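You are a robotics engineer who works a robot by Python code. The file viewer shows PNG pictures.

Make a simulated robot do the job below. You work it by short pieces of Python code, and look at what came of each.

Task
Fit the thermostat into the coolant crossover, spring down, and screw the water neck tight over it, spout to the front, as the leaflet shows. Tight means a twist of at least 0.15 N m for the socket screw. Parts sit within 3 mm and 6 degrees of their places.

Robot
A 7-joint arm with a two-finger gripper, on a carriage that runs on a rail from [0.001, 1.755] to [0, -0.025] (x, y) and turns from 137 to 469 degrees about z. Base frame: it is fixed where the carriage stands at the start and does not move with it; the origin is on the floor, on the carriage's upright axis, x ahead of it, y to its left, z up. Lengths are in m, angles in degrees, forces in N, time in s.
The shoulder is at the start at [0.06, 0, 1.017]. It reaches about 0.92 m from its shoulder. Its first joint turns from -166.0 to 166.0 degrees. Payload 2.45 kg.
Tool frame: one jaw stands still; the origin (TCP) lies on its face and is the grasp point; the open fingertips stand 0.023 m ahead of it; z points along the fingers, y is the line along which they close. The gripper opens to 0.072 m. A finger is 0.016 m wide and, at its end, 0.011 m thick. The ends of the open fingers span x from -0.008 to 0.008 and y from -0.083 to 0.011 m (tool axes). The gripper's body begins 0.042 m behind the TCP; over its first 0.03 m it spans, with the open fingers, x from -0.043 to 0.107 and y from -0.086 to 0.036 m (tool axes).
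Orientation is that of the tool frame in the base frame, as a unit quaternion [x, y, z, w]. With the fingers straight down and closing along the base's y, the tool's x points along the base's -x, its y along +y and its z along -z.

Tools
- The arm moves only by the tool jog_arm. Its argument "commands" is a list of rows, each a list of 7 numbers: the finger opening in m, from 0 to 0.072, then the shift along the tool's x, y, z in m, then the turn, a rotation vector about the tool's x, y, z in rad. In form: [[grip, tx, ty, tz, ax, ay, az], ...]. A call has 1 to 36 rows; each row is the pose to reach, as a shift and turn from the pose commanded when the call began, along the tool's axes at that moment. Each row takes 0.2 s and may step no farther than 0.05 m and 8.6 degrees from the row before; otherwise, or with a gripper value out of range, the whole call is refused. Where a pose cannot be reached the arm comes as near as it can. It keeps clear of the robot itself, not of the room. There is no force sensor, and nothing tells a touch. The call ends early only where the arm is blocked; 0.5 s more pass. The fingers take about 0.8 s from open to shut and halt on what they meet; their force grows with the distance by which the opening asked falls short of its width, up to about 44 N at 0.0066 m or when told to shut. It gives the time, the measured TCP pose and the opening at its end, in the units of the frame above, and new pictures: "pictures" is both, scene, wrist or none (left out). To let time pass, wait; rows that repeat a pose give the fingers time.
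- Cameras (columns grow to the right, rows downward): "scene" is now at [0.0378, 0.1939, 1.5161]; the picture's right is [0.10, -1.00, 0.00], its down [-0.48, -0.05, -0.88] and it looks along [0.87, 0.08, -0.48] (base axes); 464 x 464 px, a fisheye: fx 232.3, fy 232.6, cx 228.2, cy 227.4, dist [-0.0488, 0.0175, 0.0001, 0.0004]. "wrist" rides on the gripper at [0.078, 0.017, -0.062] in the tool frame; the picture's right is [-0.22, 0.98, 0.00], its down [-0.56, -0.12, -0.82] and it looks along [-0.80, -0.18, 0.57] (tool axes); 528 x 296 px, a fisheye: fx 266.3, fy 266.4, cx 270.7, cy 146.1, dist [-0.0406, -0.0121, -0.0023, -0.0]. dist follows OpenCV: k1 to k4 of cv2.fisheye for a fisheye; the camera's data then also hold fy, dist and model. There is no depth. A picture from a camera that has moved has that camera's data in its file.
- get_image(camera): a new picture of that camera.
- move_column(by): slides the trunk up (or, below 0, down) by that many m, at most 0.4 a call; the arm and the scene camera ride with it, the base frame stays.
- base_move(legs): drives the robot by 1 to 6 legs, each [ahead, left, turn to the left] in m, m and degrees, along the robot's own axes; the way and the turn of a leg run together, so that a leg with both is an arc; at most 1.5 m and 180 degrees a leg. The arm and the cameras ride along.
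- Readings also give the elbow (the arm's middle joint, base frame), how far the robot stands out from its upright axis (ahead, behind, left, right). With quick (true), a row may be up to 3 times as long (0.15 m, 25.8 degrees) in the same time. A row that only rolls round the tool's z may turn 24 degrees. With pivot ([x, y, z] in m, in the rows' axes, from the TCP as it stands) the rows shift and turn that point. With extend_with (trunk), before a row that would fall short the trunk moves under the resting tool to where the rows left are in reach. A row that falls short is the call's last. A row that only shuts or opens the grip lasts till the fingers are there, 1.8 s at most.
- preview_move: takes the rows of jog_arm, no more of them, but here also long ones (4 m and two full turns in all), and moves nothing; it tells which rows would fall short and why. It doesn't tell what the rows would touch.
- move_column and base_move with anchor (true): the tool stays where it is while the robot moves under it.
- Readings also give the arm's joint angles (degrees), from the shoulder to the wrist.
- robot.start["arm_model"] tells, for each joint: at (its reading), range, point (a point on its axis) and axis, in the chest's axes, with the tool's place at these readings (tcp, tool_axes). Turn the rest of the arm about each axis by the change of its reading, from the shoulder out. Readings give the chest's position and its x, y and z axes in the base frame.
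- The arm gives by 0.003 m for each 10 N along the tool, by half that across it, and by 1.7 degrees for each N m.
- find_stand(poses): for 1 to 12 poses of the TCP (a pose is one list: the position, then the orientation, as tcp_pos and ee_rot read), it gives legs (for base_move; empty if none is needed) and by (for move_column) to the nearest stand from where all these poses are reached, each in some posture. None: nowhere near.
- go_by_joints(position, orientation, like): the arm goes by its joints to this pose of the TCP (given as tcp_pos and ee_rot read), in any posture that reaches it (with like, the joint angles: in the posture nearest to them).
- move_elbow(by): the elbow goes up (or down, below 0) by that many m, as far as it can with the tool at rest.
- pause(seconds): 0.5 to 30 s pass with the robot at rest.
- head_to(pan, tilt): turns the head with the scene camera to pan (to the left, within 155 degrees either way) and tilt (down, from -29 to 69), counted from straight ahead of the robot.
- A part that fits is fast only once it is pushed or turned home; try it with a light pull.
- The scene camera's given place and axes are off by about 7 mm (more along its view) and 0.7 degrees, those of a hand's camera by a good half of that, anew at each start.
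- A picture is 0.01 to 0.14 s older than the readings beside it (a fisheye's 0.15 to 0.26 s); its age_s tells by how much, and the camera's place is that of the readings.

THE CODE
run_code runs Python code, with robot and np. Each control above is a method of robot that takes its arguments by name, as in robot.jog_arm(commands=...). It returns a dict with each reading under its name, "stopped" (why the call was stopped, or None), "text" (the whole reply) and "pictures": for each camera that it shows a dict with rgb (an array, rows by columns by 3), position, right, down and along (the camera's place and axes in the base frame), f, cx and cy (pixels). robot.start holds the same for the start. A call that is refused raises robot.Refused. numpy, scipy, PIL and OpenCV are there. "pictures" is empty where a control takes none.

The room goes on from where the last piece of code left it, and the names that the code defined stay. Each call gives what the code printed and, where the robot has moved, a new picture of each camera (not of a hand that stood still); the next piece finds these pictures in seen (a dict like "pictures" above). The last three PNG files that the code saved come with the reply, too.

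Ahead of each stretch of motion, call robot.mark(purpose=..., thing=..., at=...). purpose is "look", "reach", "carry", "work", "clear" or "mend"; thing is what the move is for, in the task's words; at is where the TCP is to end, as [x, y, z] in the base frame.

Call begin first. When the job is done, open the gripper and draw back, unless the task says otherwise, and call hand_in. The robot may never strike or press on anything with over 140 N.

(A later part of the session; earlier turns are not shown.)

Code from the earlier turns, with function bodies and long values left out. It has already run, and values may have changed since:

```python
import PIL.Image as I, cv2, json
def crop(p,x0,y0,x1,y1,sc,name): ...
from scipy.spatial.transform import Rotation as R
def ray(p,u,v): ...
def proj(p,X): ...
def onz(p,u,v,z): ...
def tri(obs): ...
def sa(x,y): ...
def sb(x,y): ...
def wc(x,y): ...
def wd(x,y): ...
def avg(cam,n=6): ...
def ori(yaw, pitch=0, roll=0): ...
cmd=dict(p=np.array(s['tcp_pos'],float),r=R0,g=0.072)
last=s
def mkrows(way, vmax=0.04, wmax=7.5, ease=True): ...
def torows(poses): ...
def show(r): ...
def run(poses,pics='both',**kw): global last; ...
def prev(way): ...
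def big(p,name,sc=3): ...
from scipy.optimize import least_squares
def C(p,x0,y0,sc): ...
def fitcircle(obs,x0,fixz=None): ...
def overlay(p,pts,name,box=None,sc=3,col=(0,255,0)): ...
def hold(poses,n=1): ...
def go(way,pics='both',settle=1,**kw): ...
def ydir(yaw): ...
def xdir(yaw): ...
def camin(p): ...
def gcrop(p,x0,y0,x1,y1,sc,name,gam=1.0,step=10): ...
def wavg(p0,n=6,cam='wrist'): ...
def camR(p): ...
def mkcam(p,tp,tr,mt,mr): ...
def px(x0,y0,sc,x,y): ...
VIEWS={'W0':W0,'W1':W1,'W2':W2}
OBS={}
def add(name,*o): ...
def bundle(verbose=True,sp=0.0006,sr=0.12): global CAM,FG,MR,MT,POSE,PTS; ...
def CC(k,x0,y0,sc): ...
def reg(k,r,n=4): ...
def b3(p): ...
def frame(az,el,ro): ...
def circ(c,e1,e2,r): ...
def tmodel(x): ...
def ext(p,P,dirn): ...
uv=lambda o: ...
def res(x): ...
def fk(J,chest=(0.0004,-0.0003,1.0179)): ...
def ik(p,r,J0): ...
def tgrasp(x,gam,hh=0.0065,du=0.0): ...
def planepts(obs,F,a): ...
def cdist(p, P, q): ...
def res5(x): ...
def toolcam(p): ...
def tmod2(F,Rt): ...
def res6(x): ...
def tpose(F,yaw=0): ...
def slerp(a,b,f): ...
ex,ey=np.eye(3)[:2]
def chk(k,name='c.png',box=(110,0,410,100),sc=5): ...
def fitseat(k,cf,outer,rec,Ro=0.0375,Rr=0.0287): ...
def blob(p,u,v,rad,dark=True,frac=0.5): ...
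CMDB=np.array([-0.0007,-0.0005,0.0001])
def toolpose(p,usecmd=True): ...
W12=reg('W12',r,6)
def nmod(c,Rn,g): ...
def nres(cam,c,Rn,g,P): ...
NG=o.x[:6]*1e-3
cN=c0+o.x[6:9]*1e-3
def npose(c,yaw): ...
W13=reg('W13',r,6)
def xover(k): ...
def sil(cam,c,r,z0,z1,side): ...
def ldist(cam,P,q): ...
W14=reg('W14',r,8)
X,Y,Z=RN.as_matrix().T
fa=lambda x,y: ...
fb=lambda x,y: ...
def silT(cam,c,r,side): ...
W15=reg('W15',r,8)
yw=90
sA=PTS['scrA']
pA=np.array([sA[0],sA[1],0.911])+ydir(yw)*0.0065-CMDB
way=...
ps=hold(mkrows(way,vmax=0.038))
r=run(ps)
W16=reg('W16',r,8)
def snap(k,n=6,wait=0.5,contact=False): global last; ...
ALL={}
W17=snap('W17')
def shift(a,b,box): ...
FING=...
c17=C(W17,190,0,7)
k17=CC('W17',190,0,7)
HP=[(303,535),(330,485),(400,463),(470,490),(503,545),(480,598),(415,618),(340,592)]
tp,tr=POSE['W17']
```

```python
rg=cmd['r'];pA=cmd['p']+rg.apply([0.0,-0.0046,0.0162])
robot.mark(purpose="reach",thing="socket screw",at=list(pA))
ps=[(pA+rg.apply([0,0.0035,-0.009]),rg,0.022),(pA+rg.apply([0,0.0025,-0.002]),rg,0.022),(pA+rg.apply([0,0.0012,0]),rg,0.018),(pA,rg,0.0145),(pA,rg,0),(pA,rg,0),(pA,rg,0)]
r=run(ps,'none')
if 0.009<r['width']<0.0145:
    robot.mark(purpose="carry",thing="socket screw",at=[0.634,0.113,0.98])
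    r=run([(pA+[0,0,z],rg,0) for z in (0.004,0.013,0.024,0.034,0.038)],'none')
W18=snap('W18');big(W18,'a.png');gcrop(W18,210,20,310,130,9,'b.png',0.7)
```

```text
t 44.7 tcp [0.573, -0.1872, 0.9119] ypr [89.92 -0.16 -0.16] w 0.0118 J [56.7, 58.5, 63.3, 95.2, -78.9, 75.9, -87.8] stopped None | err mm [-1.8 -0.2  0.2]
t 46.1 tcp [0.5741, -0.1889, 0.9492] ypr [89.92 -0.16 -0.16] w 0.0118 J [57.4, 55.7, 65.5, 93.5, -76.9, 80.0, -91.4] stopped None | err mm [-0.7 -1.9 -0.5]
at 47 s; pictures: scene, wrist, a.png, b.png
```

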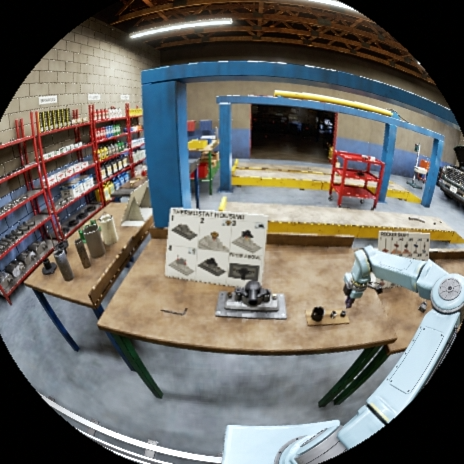

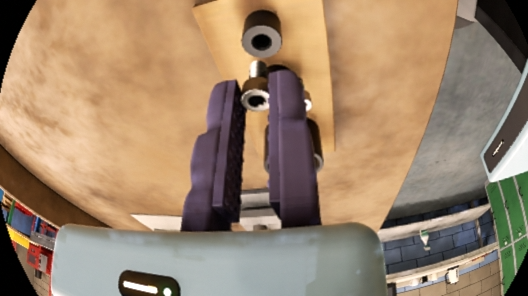

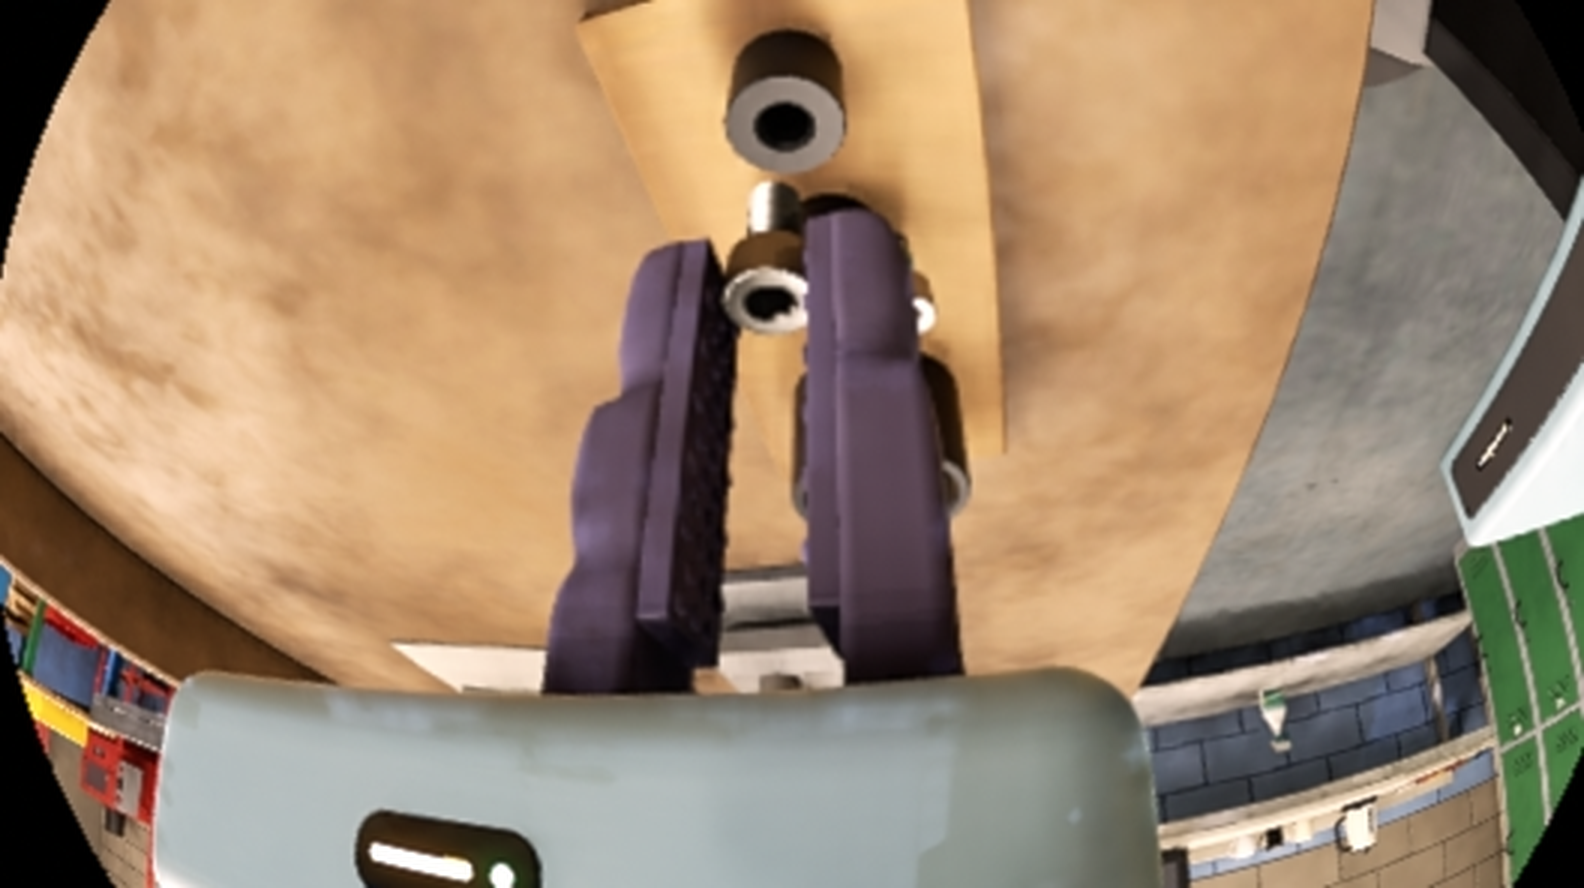

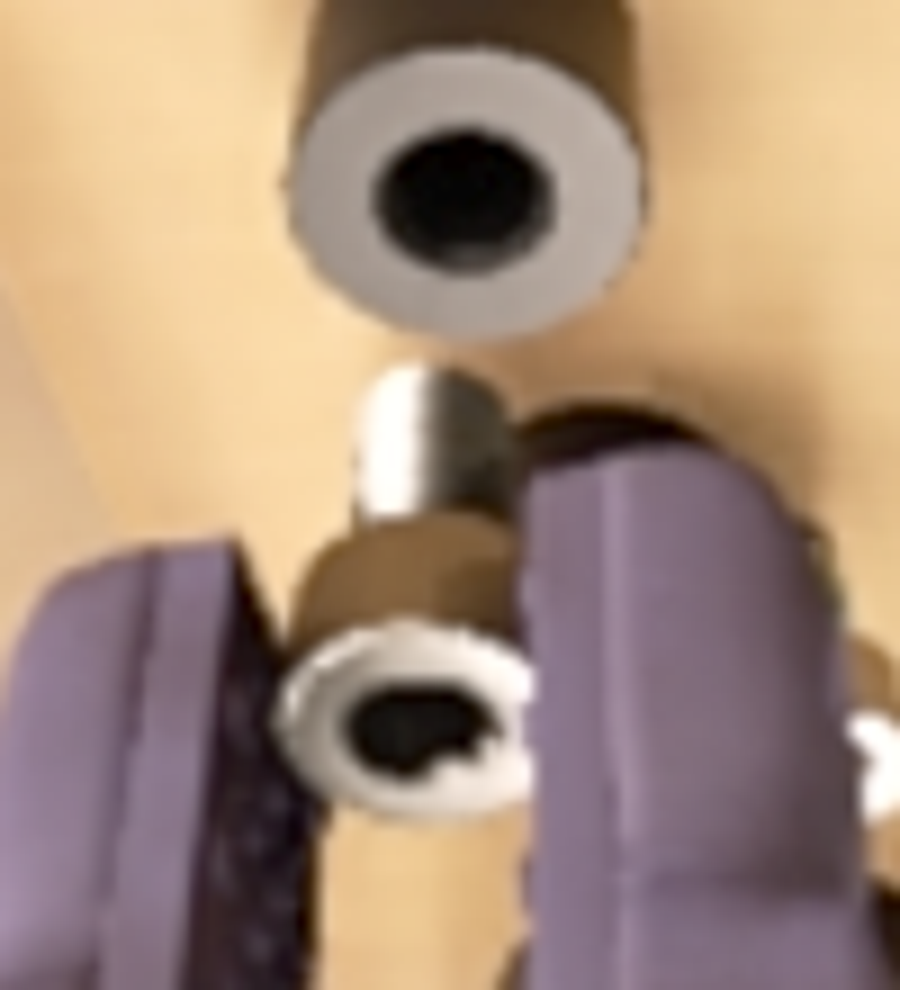

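```python
def smod(c,a,L=0.02):
    a=a/np.linalg.norm(a);e1=np.cross(a,[0,1,0]);e1/=np.linalg.norm(e1);e2=np.cross(a,e1)
    return dict(top=circ(c,e1,e2,0.0065),bot=circ(c+a*0.008,e1,e2,0.0065),tip=circ(c+a*(0.008+L),e1,e2,0.004))
def ssil(cam,c,a,r,side,z0=0.0,z1=0.035):
    a=a/np.linalg.norm(a);e1=np.cross(a,[0,1,0]);e1/=np.linalg.norm(e1);e2=np.cross(a,e1)
    d=c-cam['position'];dx,dy=d@e1,d@e2;D=np.hypot(dx,dy);an=np.arctan2(dy,dx)+side*(np.pi/2+np.arcsin(r/D))
    p=c+r*(e1*np.cos(an)+e2*np.sin(an));return np.array([p+a*z for z in np.linspace(z0,z1,20)])
def fitscrew(p,cf,P,L=None,z0=0.0162):
    tc=toolcam(p);f=lambda q:px(*cf,*q)
    def rs(x):
        c=x[:3]*1e-3;a=np.array([np.radians(x[3]),np.radians(x[4]),1]);m=smod(c,a,x[5]*1e-3)
        o=[cdist(tc,m[k],f(q)) for k in ('top','bot','tip') for q in P.get(k,[])]
        for k in ('sl','sr'):
            o+=[min((ldist(tc,ssil(tc,c,a,0.004,sd),f(q)) for sd in(1,-1)),key=abs) for q in P.get(k,[])]
        return np.r_[np.array(o)/0.35,(x[2]-z0*1e3)/0.6,x[3]/(0.7 if L is None else 5),x[4]/1.5,0 if L is None else (x[5]-L*1e3)/0.1]
    o=least_squares(rs,[0,-6,16,0,0,20]);x=o.x
    print('screw',x.round(2),'sd',np.sqrt(np.diag(np.linalg.inv(o.jac.T@o.jac))).round(2),(o.fun*.35).round(1))
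    c=x[:3]*1e-3;a=np.array([np.radians(x[3]),np.radians(x[4]),1]);a/=np.linalg.norm(a)
    overlay(tc,np.vstack([v[::3] for v in smod(c,a,x[5]*1e-3).values()]),'c.png',(225,45,285,120),13)
    return c,a,x[5]*1e-3
P18=dict(top=[(277,715),(305,660),(360,627),(420,620),(490,638),(530,670),(300,778),(360,812),(440,822),(510,805)],bot=[(310,570),(360,527),(430,512),(490,520)],tip=[(370,380),(420,360),(470,372),(500,400)],sl=[(355,440),(353,505)],sr=[(513,440)])
cS,aS,LS=fitscrew(W18,(210,20,9),P18)
VIEWS['W18']=W18
hb=blob(W18,*px(210,20,9,465,198),13);print(onz(CAM['W18'],*hb[1:],0.8872))
print(POSE['W18'][0]+POSE['W18'][1].apply(cS))
```

```text
screw [-1.29 -6.66 17.34 -0.49  0.29 23.33] sd [0.36 0.14 0.41 0.5  0.3  0.47] [-0.  -0.2 -0.5 -0.5 -0.1  0.5 -0.1  0.3  0.3  0.   1.   0.7  0.4 -0.1
 -2.3  2.8  1.6 -2.7 -0.5  0.  -0.2  0.7 -0.2  0.1  0. ]
[ 0.58   -0.1864  0.8872]
[ 0.5808 -0.1866  0.9321]
at 47 s; pictures: c.png
```

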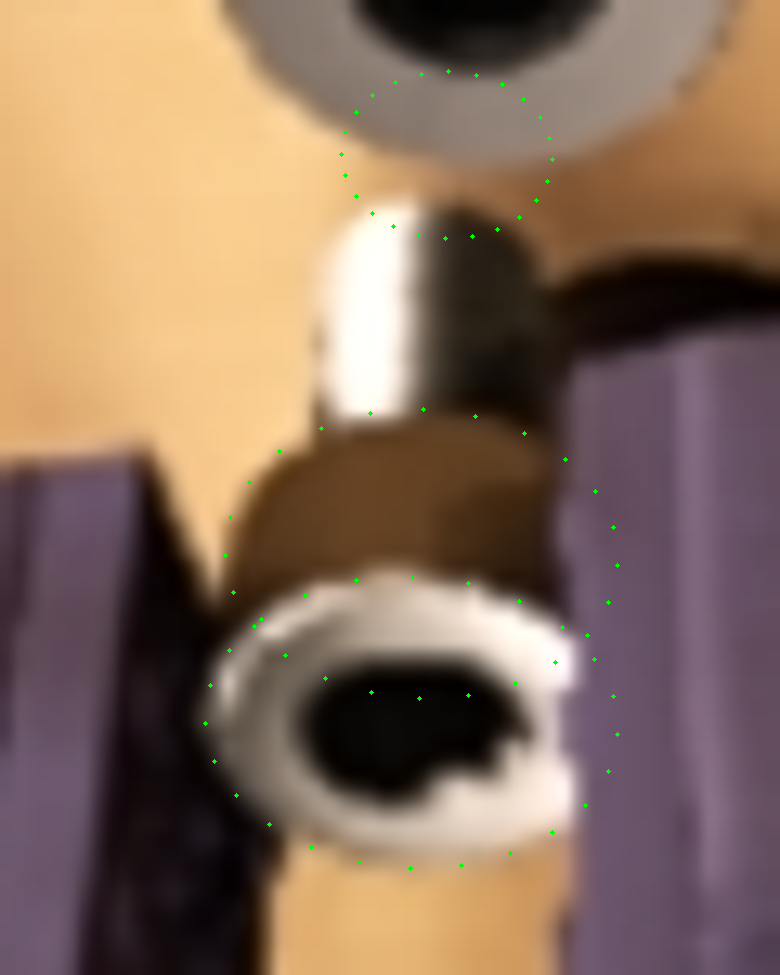

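```python
import inspect
def fitscrew(p,cf,P,L=None,z0=0.0162,sz=0.6):
    tc=toolcam(p);f=lambda q:px(*cf,*q)
    def rs(x):
        c=x[:3]*1e-3;a=np.array([np.radians(x[3]),np.radians(x[4]),1]);m=smod(c,a,x[5]*1e-3)
        o=[cdist(tc,m[k],f(q)) for k in ('top','bot','tip') for q in P.get(k,[])]
        for k in ('sl','sr'):
            o+=[min((ldist(tc,ssil(tc,c,a,0.004,sd),f(q)) for sd in(1,-1)),key=abs) for q in P.get(k,[])]
        return np.r_[np.array(o)/0.35,(x[2]-z0*1e3)/sz,x[3]/(0.7 if L is None else 5),x[4]/1.5,0 if L is None else (x[5]-L*1e3)/0.1]
    o=least_squares(rs,[0,-6,z0*1e3,0,0,14]);x=o.x
    print('screw',x.round(2),'sd',np.sqrt(np.diag(np.linalg.inv(o.jac.T@o.jac))).round(2),(o.fun*.35).round(1))
    c=x[:3]*1e-3;a=np.array([np.radians(x[3]),np.radians(x[4]),1]);a/=np.linalg.norm(a)
    overlay(tc,np.vstack([v[::3] for v in smod(c,a,x[5]*1e-3).values()]),'c.png',(225,45,285,120),13)
    return c,a,x[5]*1e-3
cS,aS,LS=fitscrew(W18,(210,20,9),P18)
o=I.new('RGB',(1500,1000))
for i,k in enumerate(['W1','W2','W5','W6','W11','W12']):
    u,v=proj(CAM[k],PTS['scrB']-[0,0,0.012])[0].round().astype(int)
    cam=dict(CAM[k]);cam['rgb']=((cam['rgb']/255.)**0.7*255).astype(np.uint8)
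    overlay(cam,np.vstack([v_[::6] for v_ in smod(PTS['scrB'],np.array([0,0,-1.]),LS).values()]),'t.png',(u-25,v-25,u+25,v+25),10)
    o.paste(I.open('t.png'),(500*(i%3),500*(i//3)))
o.save('a.png')
import os;os.remove('t.png')
```

```text
screw [-1.5  -6.71 17.57 -0.71 -0.44 15.42] sd [0.36 0.14 0.4  0.5  0.32 0.37] [-0.1 -0.3 -0.5 -0.4  0.   0.6 -0.   0.4  0.4 -0.   1.   0.7  0.3 -0.2
 -0.6 -0.2  0.4  0.5 -0.1  0.3  0.4  0.8 -0.4 -0.1  0. ]
at 47 s; pictures: c.png, a.png
```

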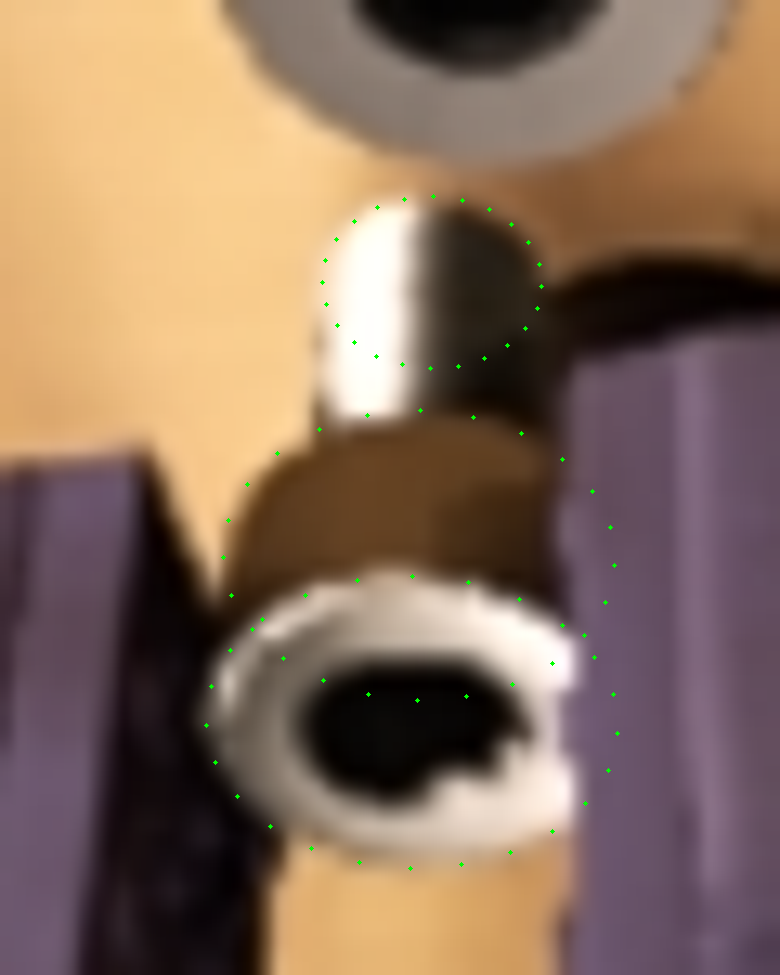

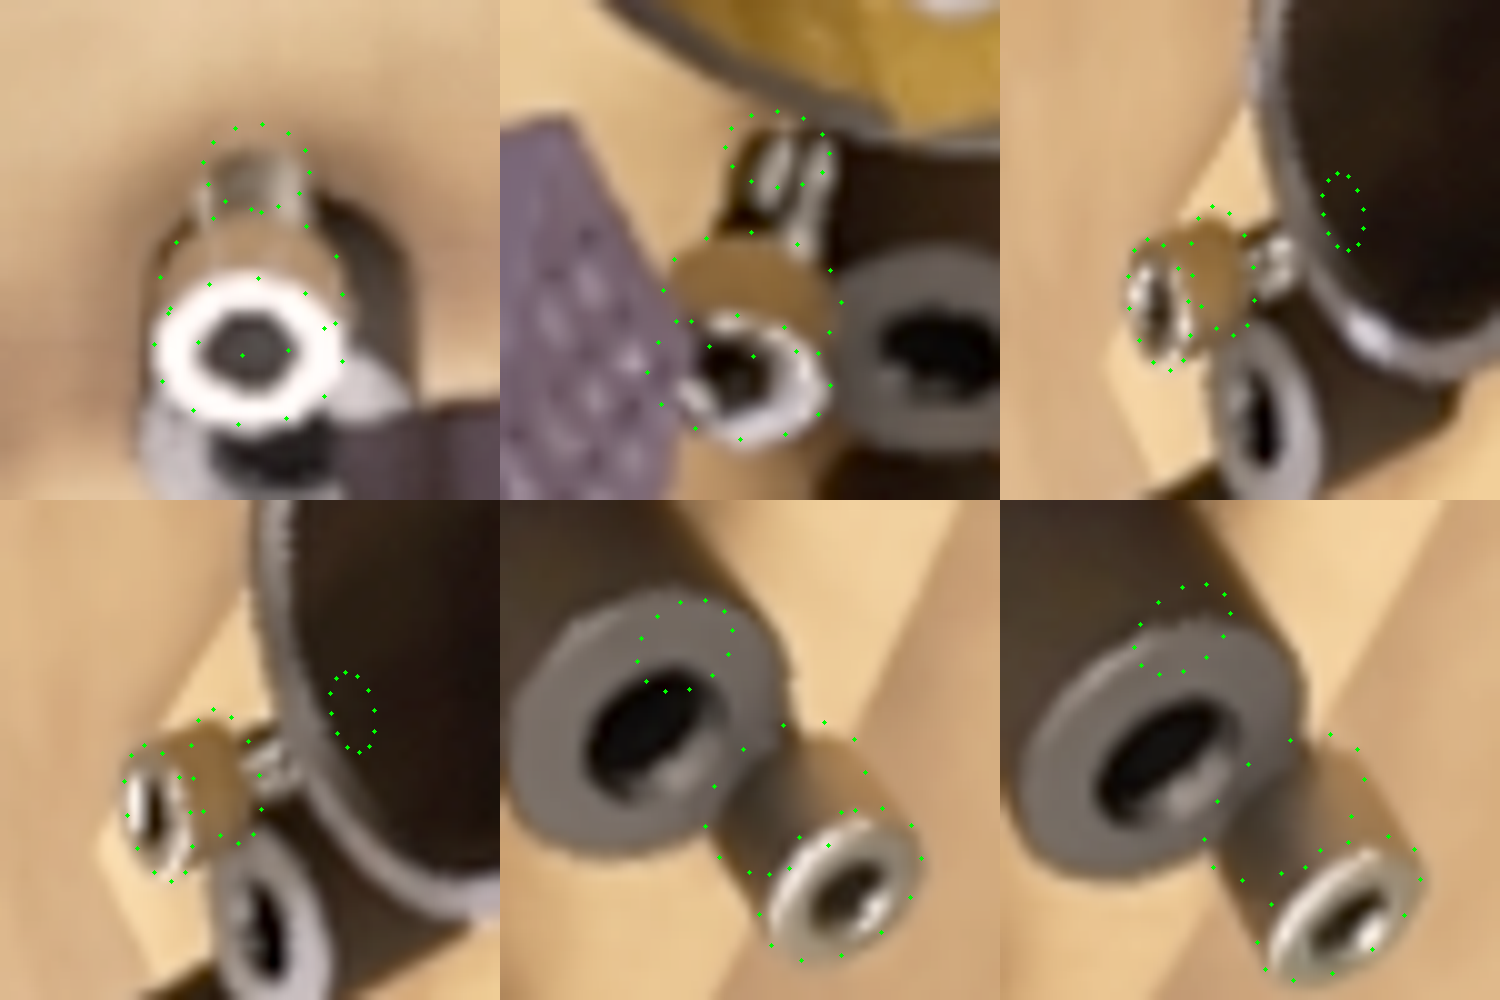

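```python
cS=np.array([-0.0009,-0.0066,0.0170])
HR=np.array([*PTS['bossR'][:2],0.9422]);HL=np.array([*PTS['bossL'][:2],0.9422])
print(onz(CAM['W15'],*blob(W15,*px(110,0,6,220,503),9)[1:],0.9422),onz(CAM['W15'],*px(110,0,6,1220,272),0.9422))
rg=ori(90)
pH=HR+[0,0,0.004+0.023]-rg.apply(cS)-CMDB
robot.mark(purpose="carry",thing="socket screw",at=list(pH-[0,0,0.012]))
way=[(np.array([0.585,-0.13,0.985]),rg,0),(np.array([0.62,0.03,1.0]),rg,0),(pH+[0,-0.012,0.012],rg,0),(pH+[0,0,0.005],rg,0)]
ps=mkrows(way,vmax=0.033)+[(pH,rg,0)]
r=run(hold(ps),'none')
W19=snap('W19');big(W19,'a.png');gcrop(W19,210,10,310,120,9,'b.png',0.7)
```

```text
[0.6417 0.1126 0.9422] [0.6412 0.2183 0.9422]
t 49.3 tcp [0.6353, 0.1113, 0.986] ypr [89.92 -0.16 -0.16] w 0.0118 J [22.3, 55.7, 64.9, 82.0, -76.9, 88.3, -69.5] stopped None | err mm [ 0.9 -1.  -0.1]
at 50 s; pictures: scene, wrist, a.png, b.png
```

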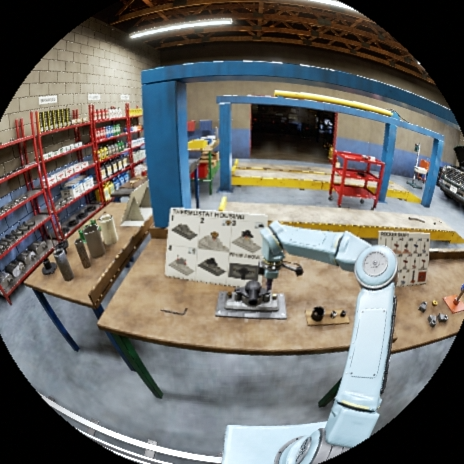

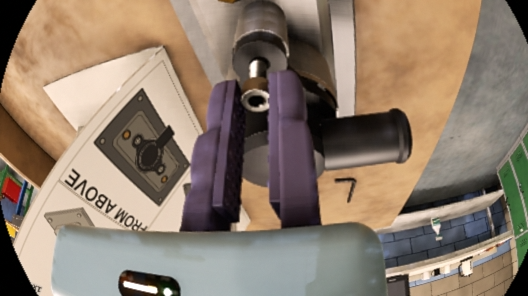

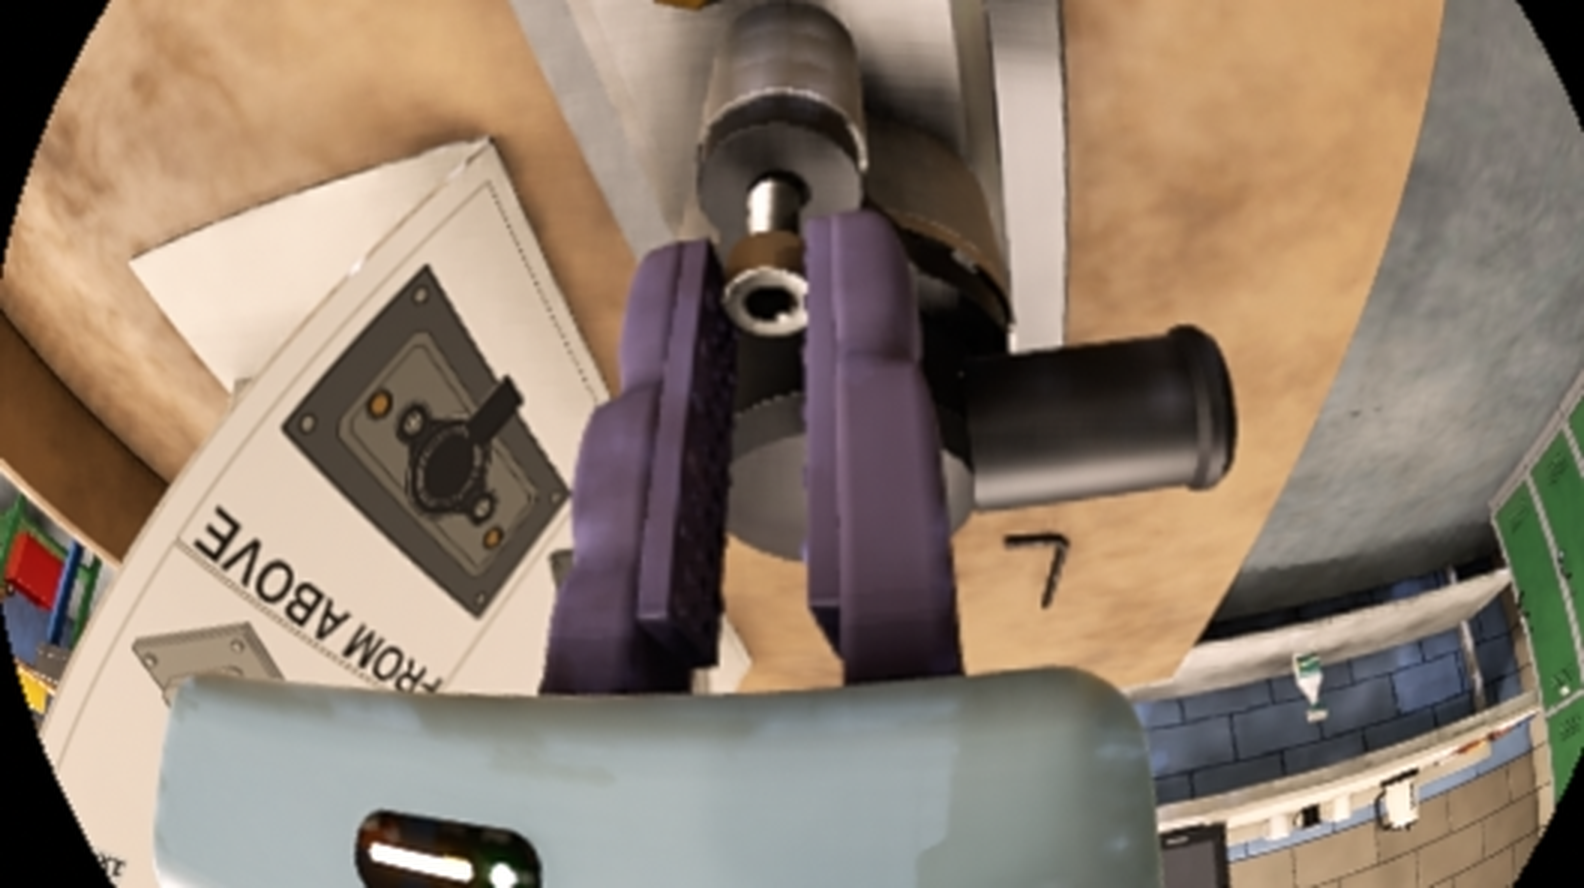

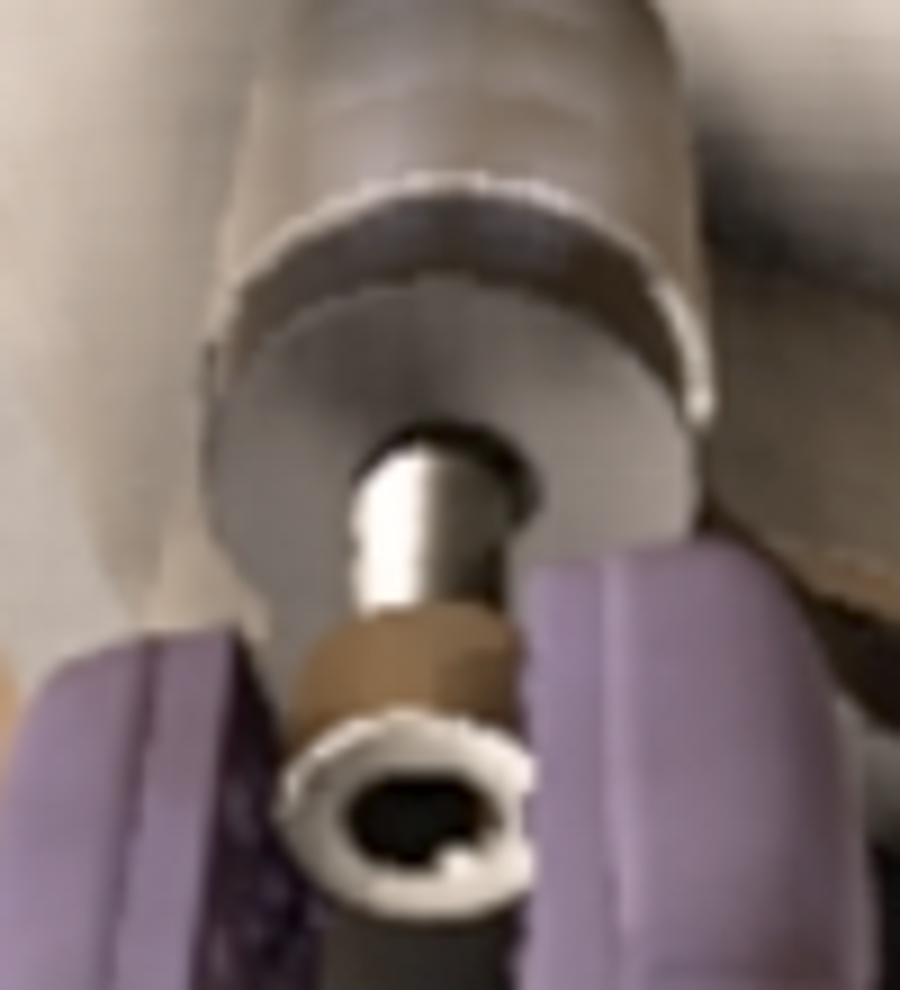

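```python
def fitear(k,cf,ear,hole,H,sz=0.7):
    p=ALL[k];tc=toolcam(p);tp,tr=POSE[k];h0=tr.inv().apply(H-tp);X,Y=tr.inv().apply([ex,ey])
    def rs(x):
        c=h0+x*1e-3
        return np.r_[[cdist(tc,circ(c,X,Y,NG[2]),px(*cf,*q))/.4 for q in ear],[cdist(tc,circ(c,X,Y,NG[1]),px(*cf,*q))/.4 for q in hole],x[2]/sz]
    o=least_squares(rs,np.zeros(3));h=h0+o.x*1e-3
    print('hole in tool',(h*1e3).round(2),'pred',(h0*1e3).round(2),np.sqrt(np.diag(np.linalg.inv(o.jac.T@o.jac))).round(2),(o.fun*.4).round(1),'world',tp+tr.apply(h))
    return h
h=fitear('W19',(210,10,9),[(208,450),(235,370),(320,305),(440,277),(560,300),(655,370),(700,470),(692,520),(230,555),(270,620)],[(355,485),(385,440),(450,420),(515,447),(542,495),(525,540)],HR)
P19={k:[(x,y+90) for x,y in v] for k,v in P18.items()};P19['tip']=[(372,470),(425,443),(475,460),(505,495)]
c_,a_,L_=fitscrew(W19,(210,10,9),P19,z0=0.0166);print('tip',c_+a_*(0.008+L_))
c_,a_,L_=fitscrew(W19,(210,10,9),P19,L=0.016,z0=0.0166);print('tip',c_+a_*(0.008+L_))
c_,a_,L_=fitscrew(W19,(210,10,9),P19,L=0.014,z0=0.0166);print('tip',c_+a_*(0.008+L_))
```

```text
hole in tool [-2.06 -6.16 43.09] pred [-0.76 -5.91 43.97] [0.29 0.11 0.43] [-0.6  0.5  0.6  0.7  0.5 -0.1  0.  -0.3 -0.7  0.8  0.4 -0.3 -0.4 -0.7
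  0.1  0.9 -0.5] world [0.6406 0.114  0.9431]
screw [-1.67 -6.77 17.76 -0.8  -0.34 15.93] sd [0.36 0.14 0.4  0.5  0.31 0.38] [-0.1 -0.3 -0.5 -0.4 -0.   0.6 -0.1  0.3  0.3 -0.1  1.   0.6  0.3 -0.3
 -0.1 -0.4  0.4  0.4 -0.2  0.3  0.3  0.7 -0.4 -0.1  0. ]
tip [-0.002  -0.0069  0.0417]
screw [-1.63 -6.76 17.73 -1.12 -0.4  16.02] sd [0.33 0.13 0.37 0.39 0.29 0.1 ] [-0.1 -0.2 -0.4 -0.3  0.1  0.6 -0.   0.4  0.4 -0.1  0.9  0.6  0.3 -0.3
 -0.2 -0.5  0.4  0.4 -0.2  0.2  0.3  0.7 -0.1 -0.1  0.1]
tip [-0.0021 -0.0069  0.0417]
screw [-0.93 -6.5  16.97  1.4   0.27 14.12] sd [0.32 0.14 0.37 0.4  0.32 0.1 ] [-0.1 -0.4 -0.8 -0.7 -0.2  0.6 -0.2  0.   0.  -0.2  1.3  1.   0.7  0.2
 -0.4 -1.  -0.   0.5 -0.1  0.3  0.1  0.2  0.1  0.1  0.4]
tip [-0.0004 -0.0064  0.0391]
at 50 s; pictures: c.png
```

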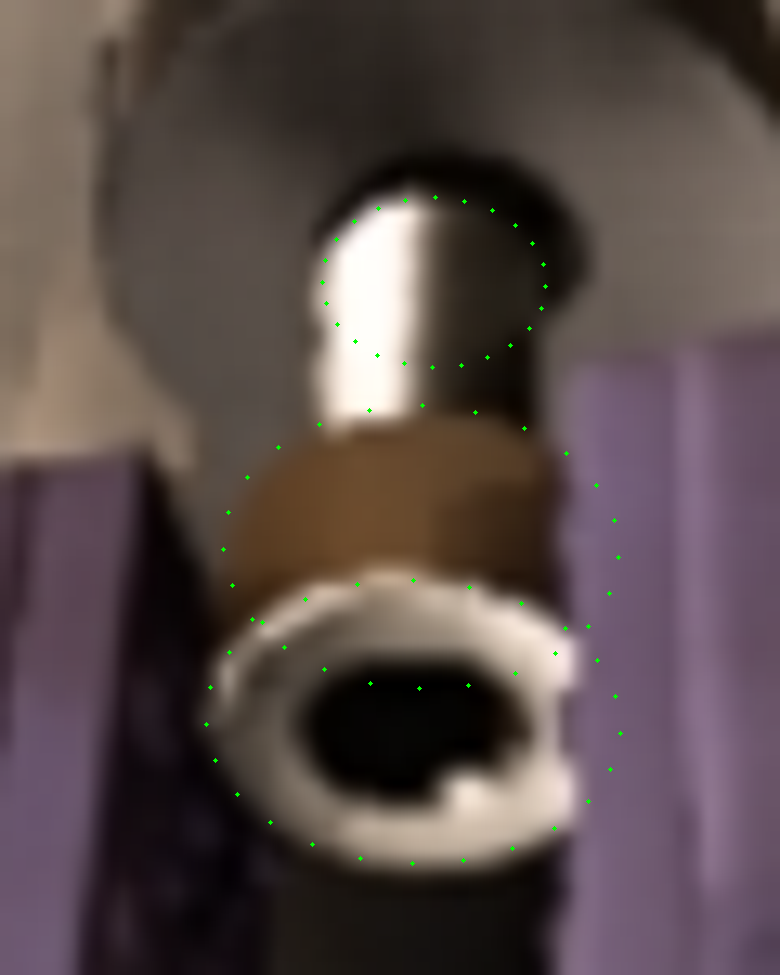

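```python
p0=cmd['p'].copy()
ps=[(p0+rg.apply([-0.0006,0.0005,0.0005]),rg,0),(p0+rg.apply([-0.0006,0.0005,0.003]),rg,0),(p0+rg.apply([-0.0006,0.0005,0.0065]),rg,0)]
r=run(ps,'none')
W20=snap('W20');gcrop(W20,210,10,310,120,9,'b.png',0.7)
print(shift(W19,W20,(243,88,268,112)))
```

```text
t 50.7 tcp [0.6328, 0.1124, 0.9789] ypr [89.92 -0.16 -0.16] w 0.0118 J [22.3, 56.0, 64.7, 82.7, -77.0, 87.4, -68.6] stopped None | err mm [-1.1 -0.5 -0.7]
(array([-0.01,  0.02], dtype=float32), 0.999)
at 51 s; pictures: scene, wrist, b.png
```

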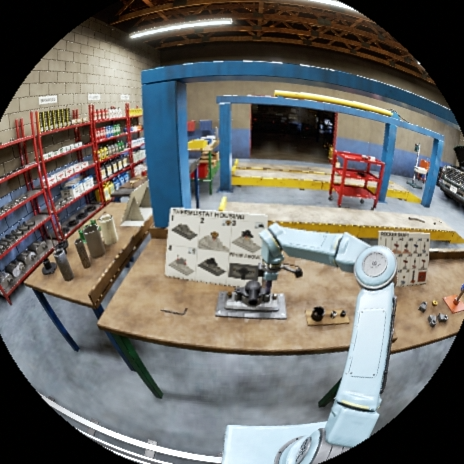

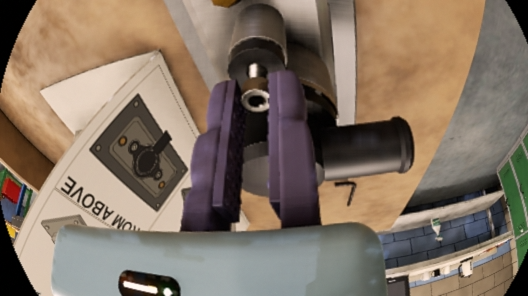

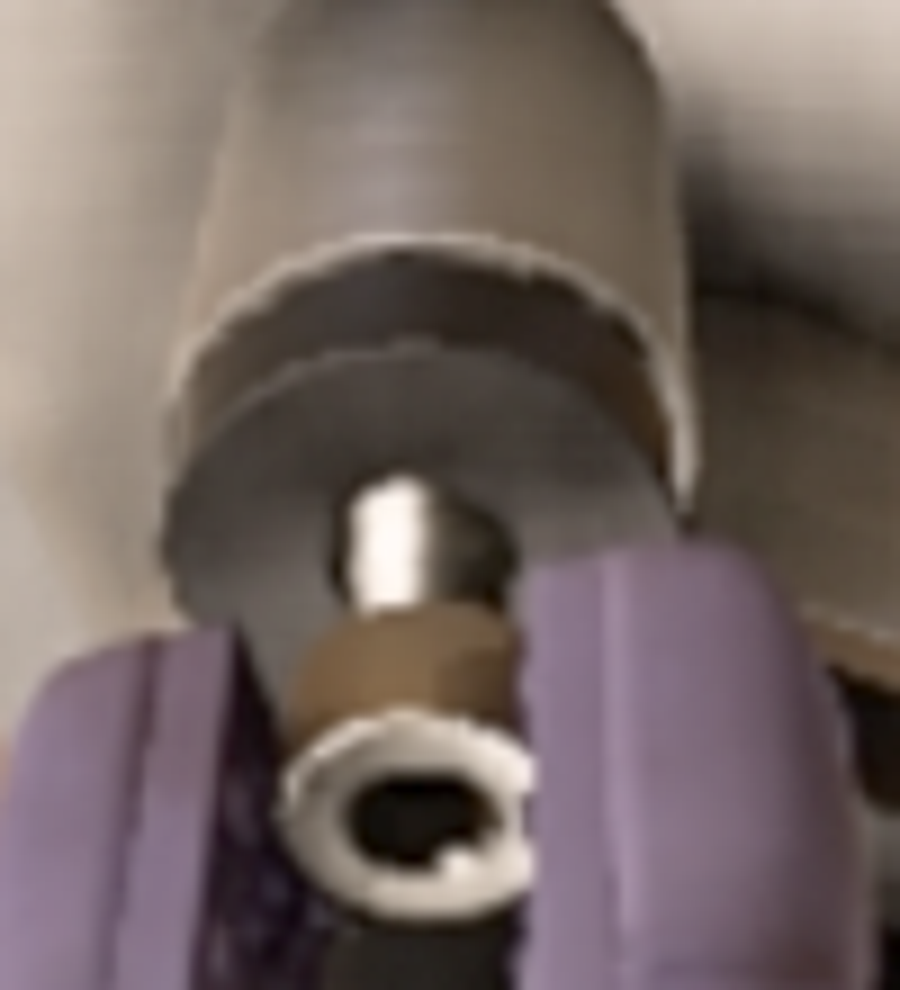

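```python
h20=fitear('W20',(210,10,9),[(163,545),(185,465),(260,390),(340,355),(420,343),(520,360),(610,415),(672,510),(180,610)],[(330,555),(345,500),(400,475),(470,495),(515,555)],HR+[0.0003,0.001,0.0008])
p0=cmd['p'].copy()
ps=[(p0+rg.apply([0,-0.0002,0.003]),rg,0),(p0+rg.apply([0,-0.0002,0.0058]),rg,0)]
r=run(ps,'none')
W21=snap('W21');gcrop(W21,210,10,310,120,9,'b.png',0.7)
print(shift(W19,W21,(243,88,268,112)))
```

```text
hole in tool [-1.72 -7.48 37.41] pred [-1.29 -7.73 36.38] [0.33 0.14 0.5 ] [-0.  -0.4 -0.5 -0.2  0.1  0.1 -0.3 -0.3  0.  -0.5  0.6  0.7 -0.3  0.
  0.6] world [0.6404 0.1141 0.942 ]
t 51.9 tcp [0.6357, 0.1119, 0.9731] ypr [89.92 -0.16 -0.16] w 0.0118 J [22.2, 56.5, 64.4, 82.9, -77.2, 86.8, -68.2] stopped None | err mm [ 1.6 -1.  -0.7]
(array([-0.15, -0.17], dtype=float32), 0.988)
at 52 s; pictures: scene, wrist, b.png
```

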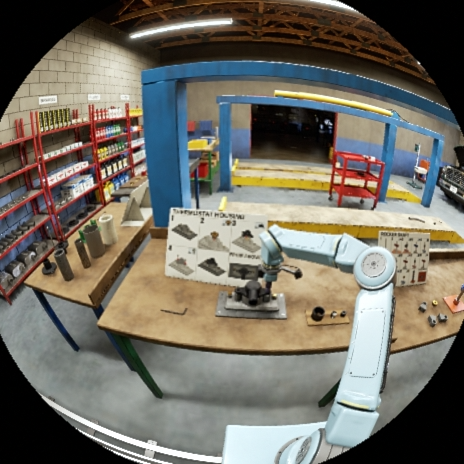

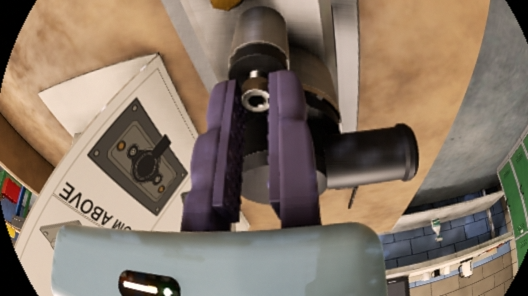

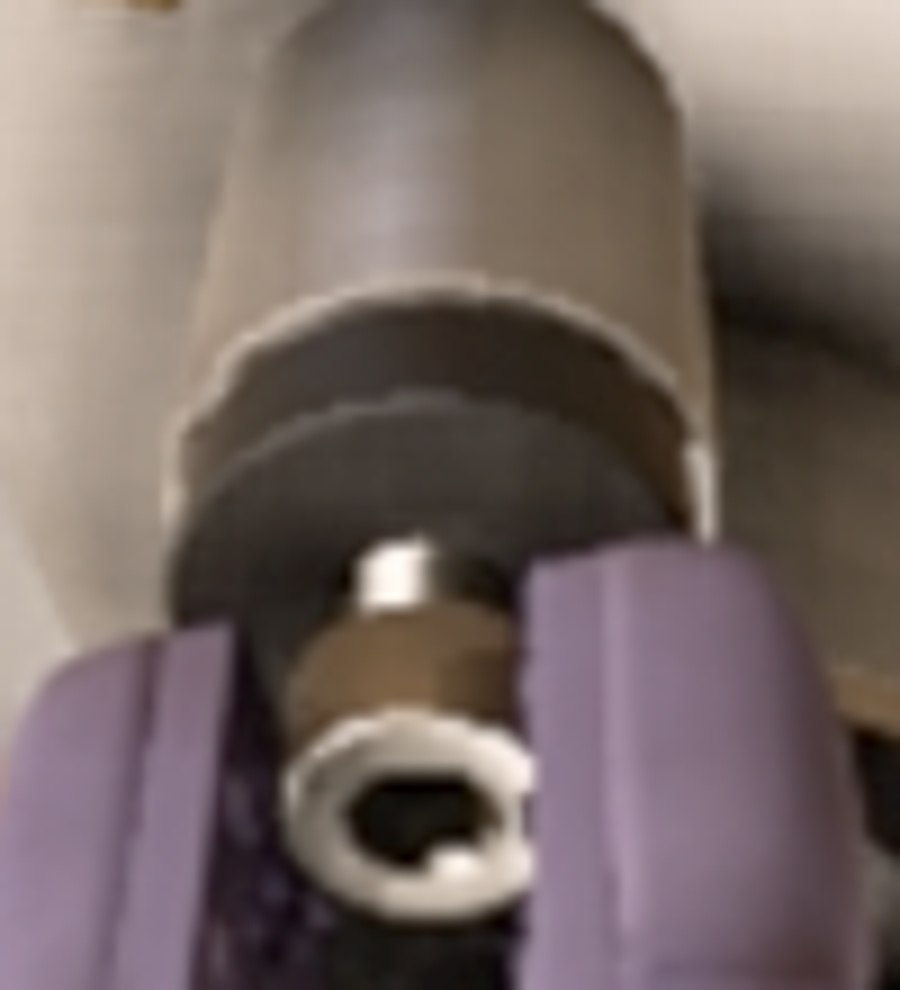

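```python
HRw=np.array([0.6404,0.1139,0.9424])
h21=fitear('W21',(210,10,9),[(168,595),(195,510),(265,440),(345,405),(430,395),(530,410),(620,462),(675,525)],[(385,541),(430,535),(480,550)],HRw)
cS=np.array([-0.0013,-0.0067,0.0173])
PIV=np.array([cS[0],cS[1],0])
def turnrows(deg,dz,g=0,step=20,ease=True):
    n=int(np.ceil(abs(deg)/step+(1.0 if ease else 0)));w=np.ones(n)
    if ease and n>2: w[0]=0.5;w[-1]=0.5
    f=np.cumsum(w)/w.sum()
    return [[g,0,0,float(dz*k),0,0,float(np.radians(deg*k))] for k in f]
rows=turnrows(230,0.0015)
try: print(robot.preview_move(commands=rows,pivot=list(PIV))['text'])
except Exception as e: print('ERR',e)
```

```text
hole in tool [-1.53 -6.65 32.34] pred [-1.42 -6.14 31.58] [0.37 0.16 0.55] [-0.3 -0.4 -0.1  0.2  0.2  0.3 -0.3 -0.3  0.3  0.1 -0.3  0.4] world [0.6409 0.114  0.9416]
every row is in reach
at 52 s; pictures: scene, wrist
```

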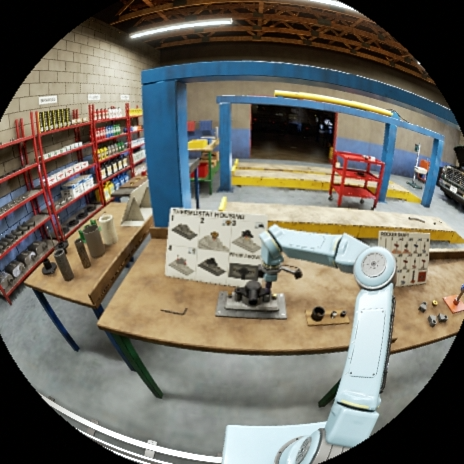

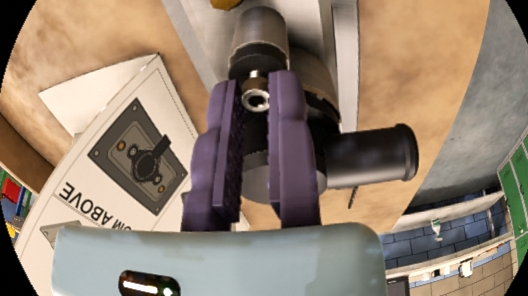

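```python
def prun(rows,piv,pics='none',**kw):
    global last
    r=robot.jog_arm(commands=rows,pivot=[float(x) for x in piv],pictures=pics,**kw)
    q=rows[-1];Rr=R.from_rotvec(q[4:]);piv=np.array(piv)
    P=cmd['p']+cmd['r'].apply(piv+np.array(q[1:4])-Rr.apply(piv))
    cmd.update(p=P,r=cmd['r']*Rr,g=q[0]);last=r;show(r)
    if r['stopped']: print(r['text'])
    return r
def axisnow(): return cmd['p']+cmd['r'].apply(PIV)
robot.mark(purpose="work",thing="socket screw",at=list(axisnow()-ori(-140).apply(PIV)-[0,0,0.0028]))
angs=[0,6,20,40,60,80,100,120,140,160,180,200,220,230]
rows=[[0,0,0,min(0.002,0.001+0.001*a/40)+0.00125*a/360,0,0,float(np.radians(a))] for a in angs]
try: r=prun(rows,PIV)
except robot.Refused as e: print('refused',e)
W22=snap('W22',contact=True);big(W22,'a.png');gcrop(W22,210,10,310,120,9,'b.png',0.7)
print(shift(W19,W22,(243,88,268,112)))
```

```text
refused row 4 steps farther than a row can; nothing moved
(array([-0.15, -0.18], dtype=float32), 0.988)
at 53 s; pictures: scene, wrist, a.png, b.png
```

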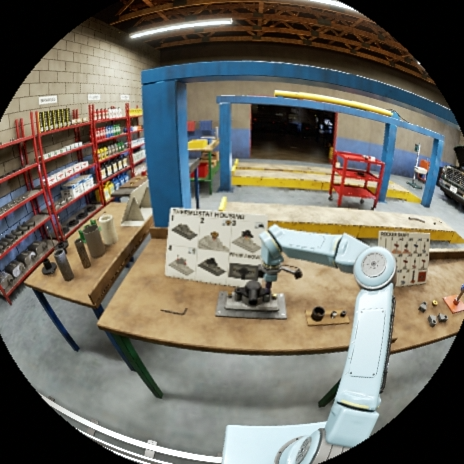

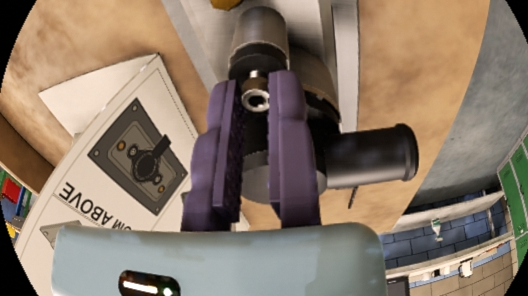

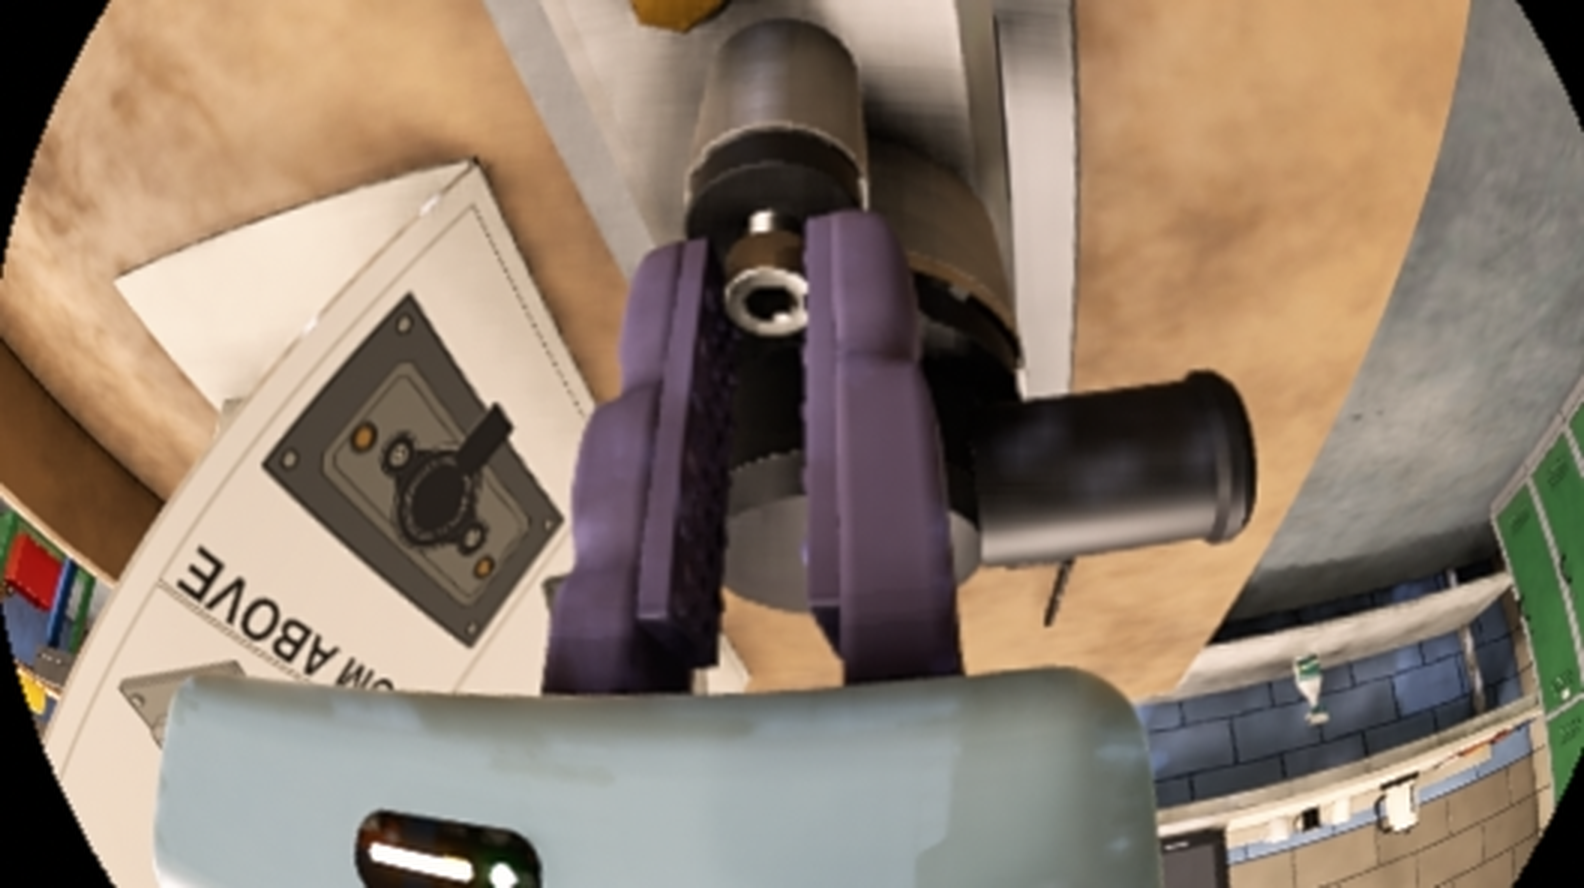

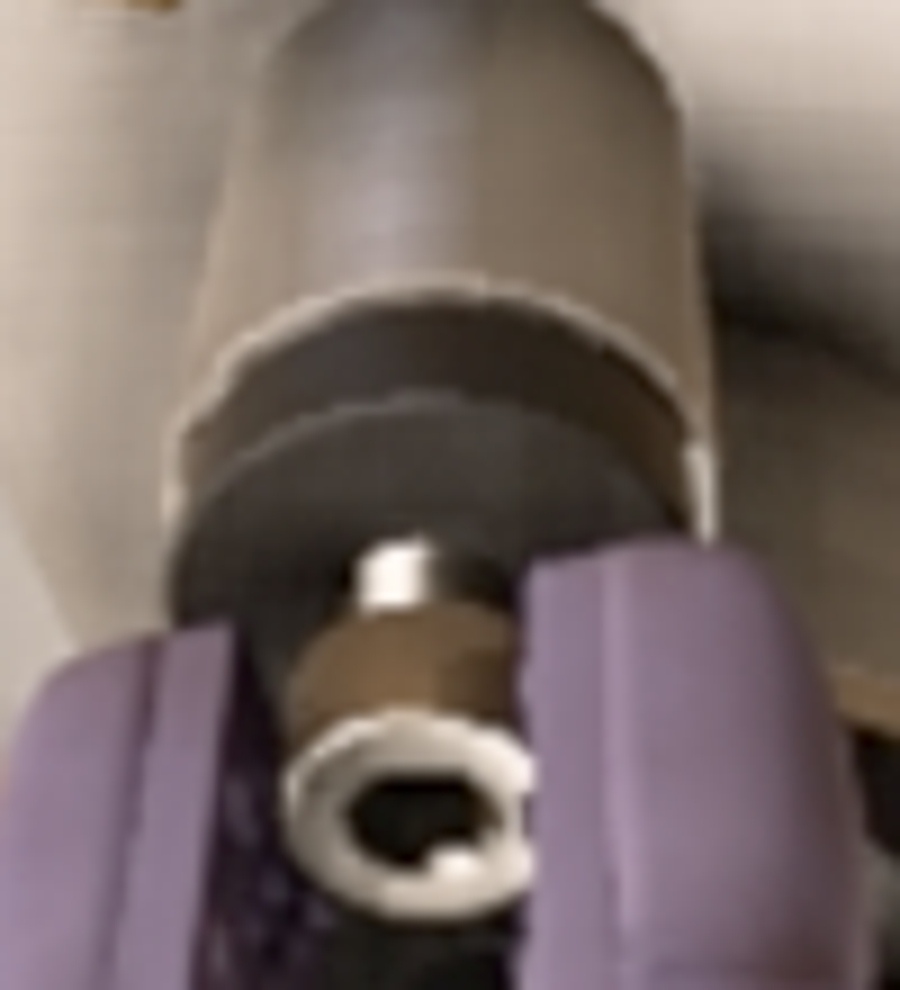

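```python
angs=[0,6]+list(range(20,231,15))
rows=[[0,0,0,min(0.002,0.001+0.001*a/50)+0.00125*a/360,0,0,float(np.radians(a))] for a in angs]
r=prun(rows,PIV)
W22=snap('W22',contact=True);big(W22,'a.png');gcrop(W22,210,10,310,120,9,'b.png',0.7)
print(shift(W19,W22,(243,88,268,112)))
```

```text
t 56.7 tcp [0.6442, 0.1102, 0.9738] ypr [-139.76   -0.11   -0.04] w 0.0118 J [12.4, 48.1, 41.3, 79.8, -54.3, 76.2, 152.0] stopped None | err mm [-1.9  0.3  2.8]
(array([ 2.64, -1.44], dtype=float32), 0.454)
at 57 s; pictures: scene, wrist, a.png, b.png
```

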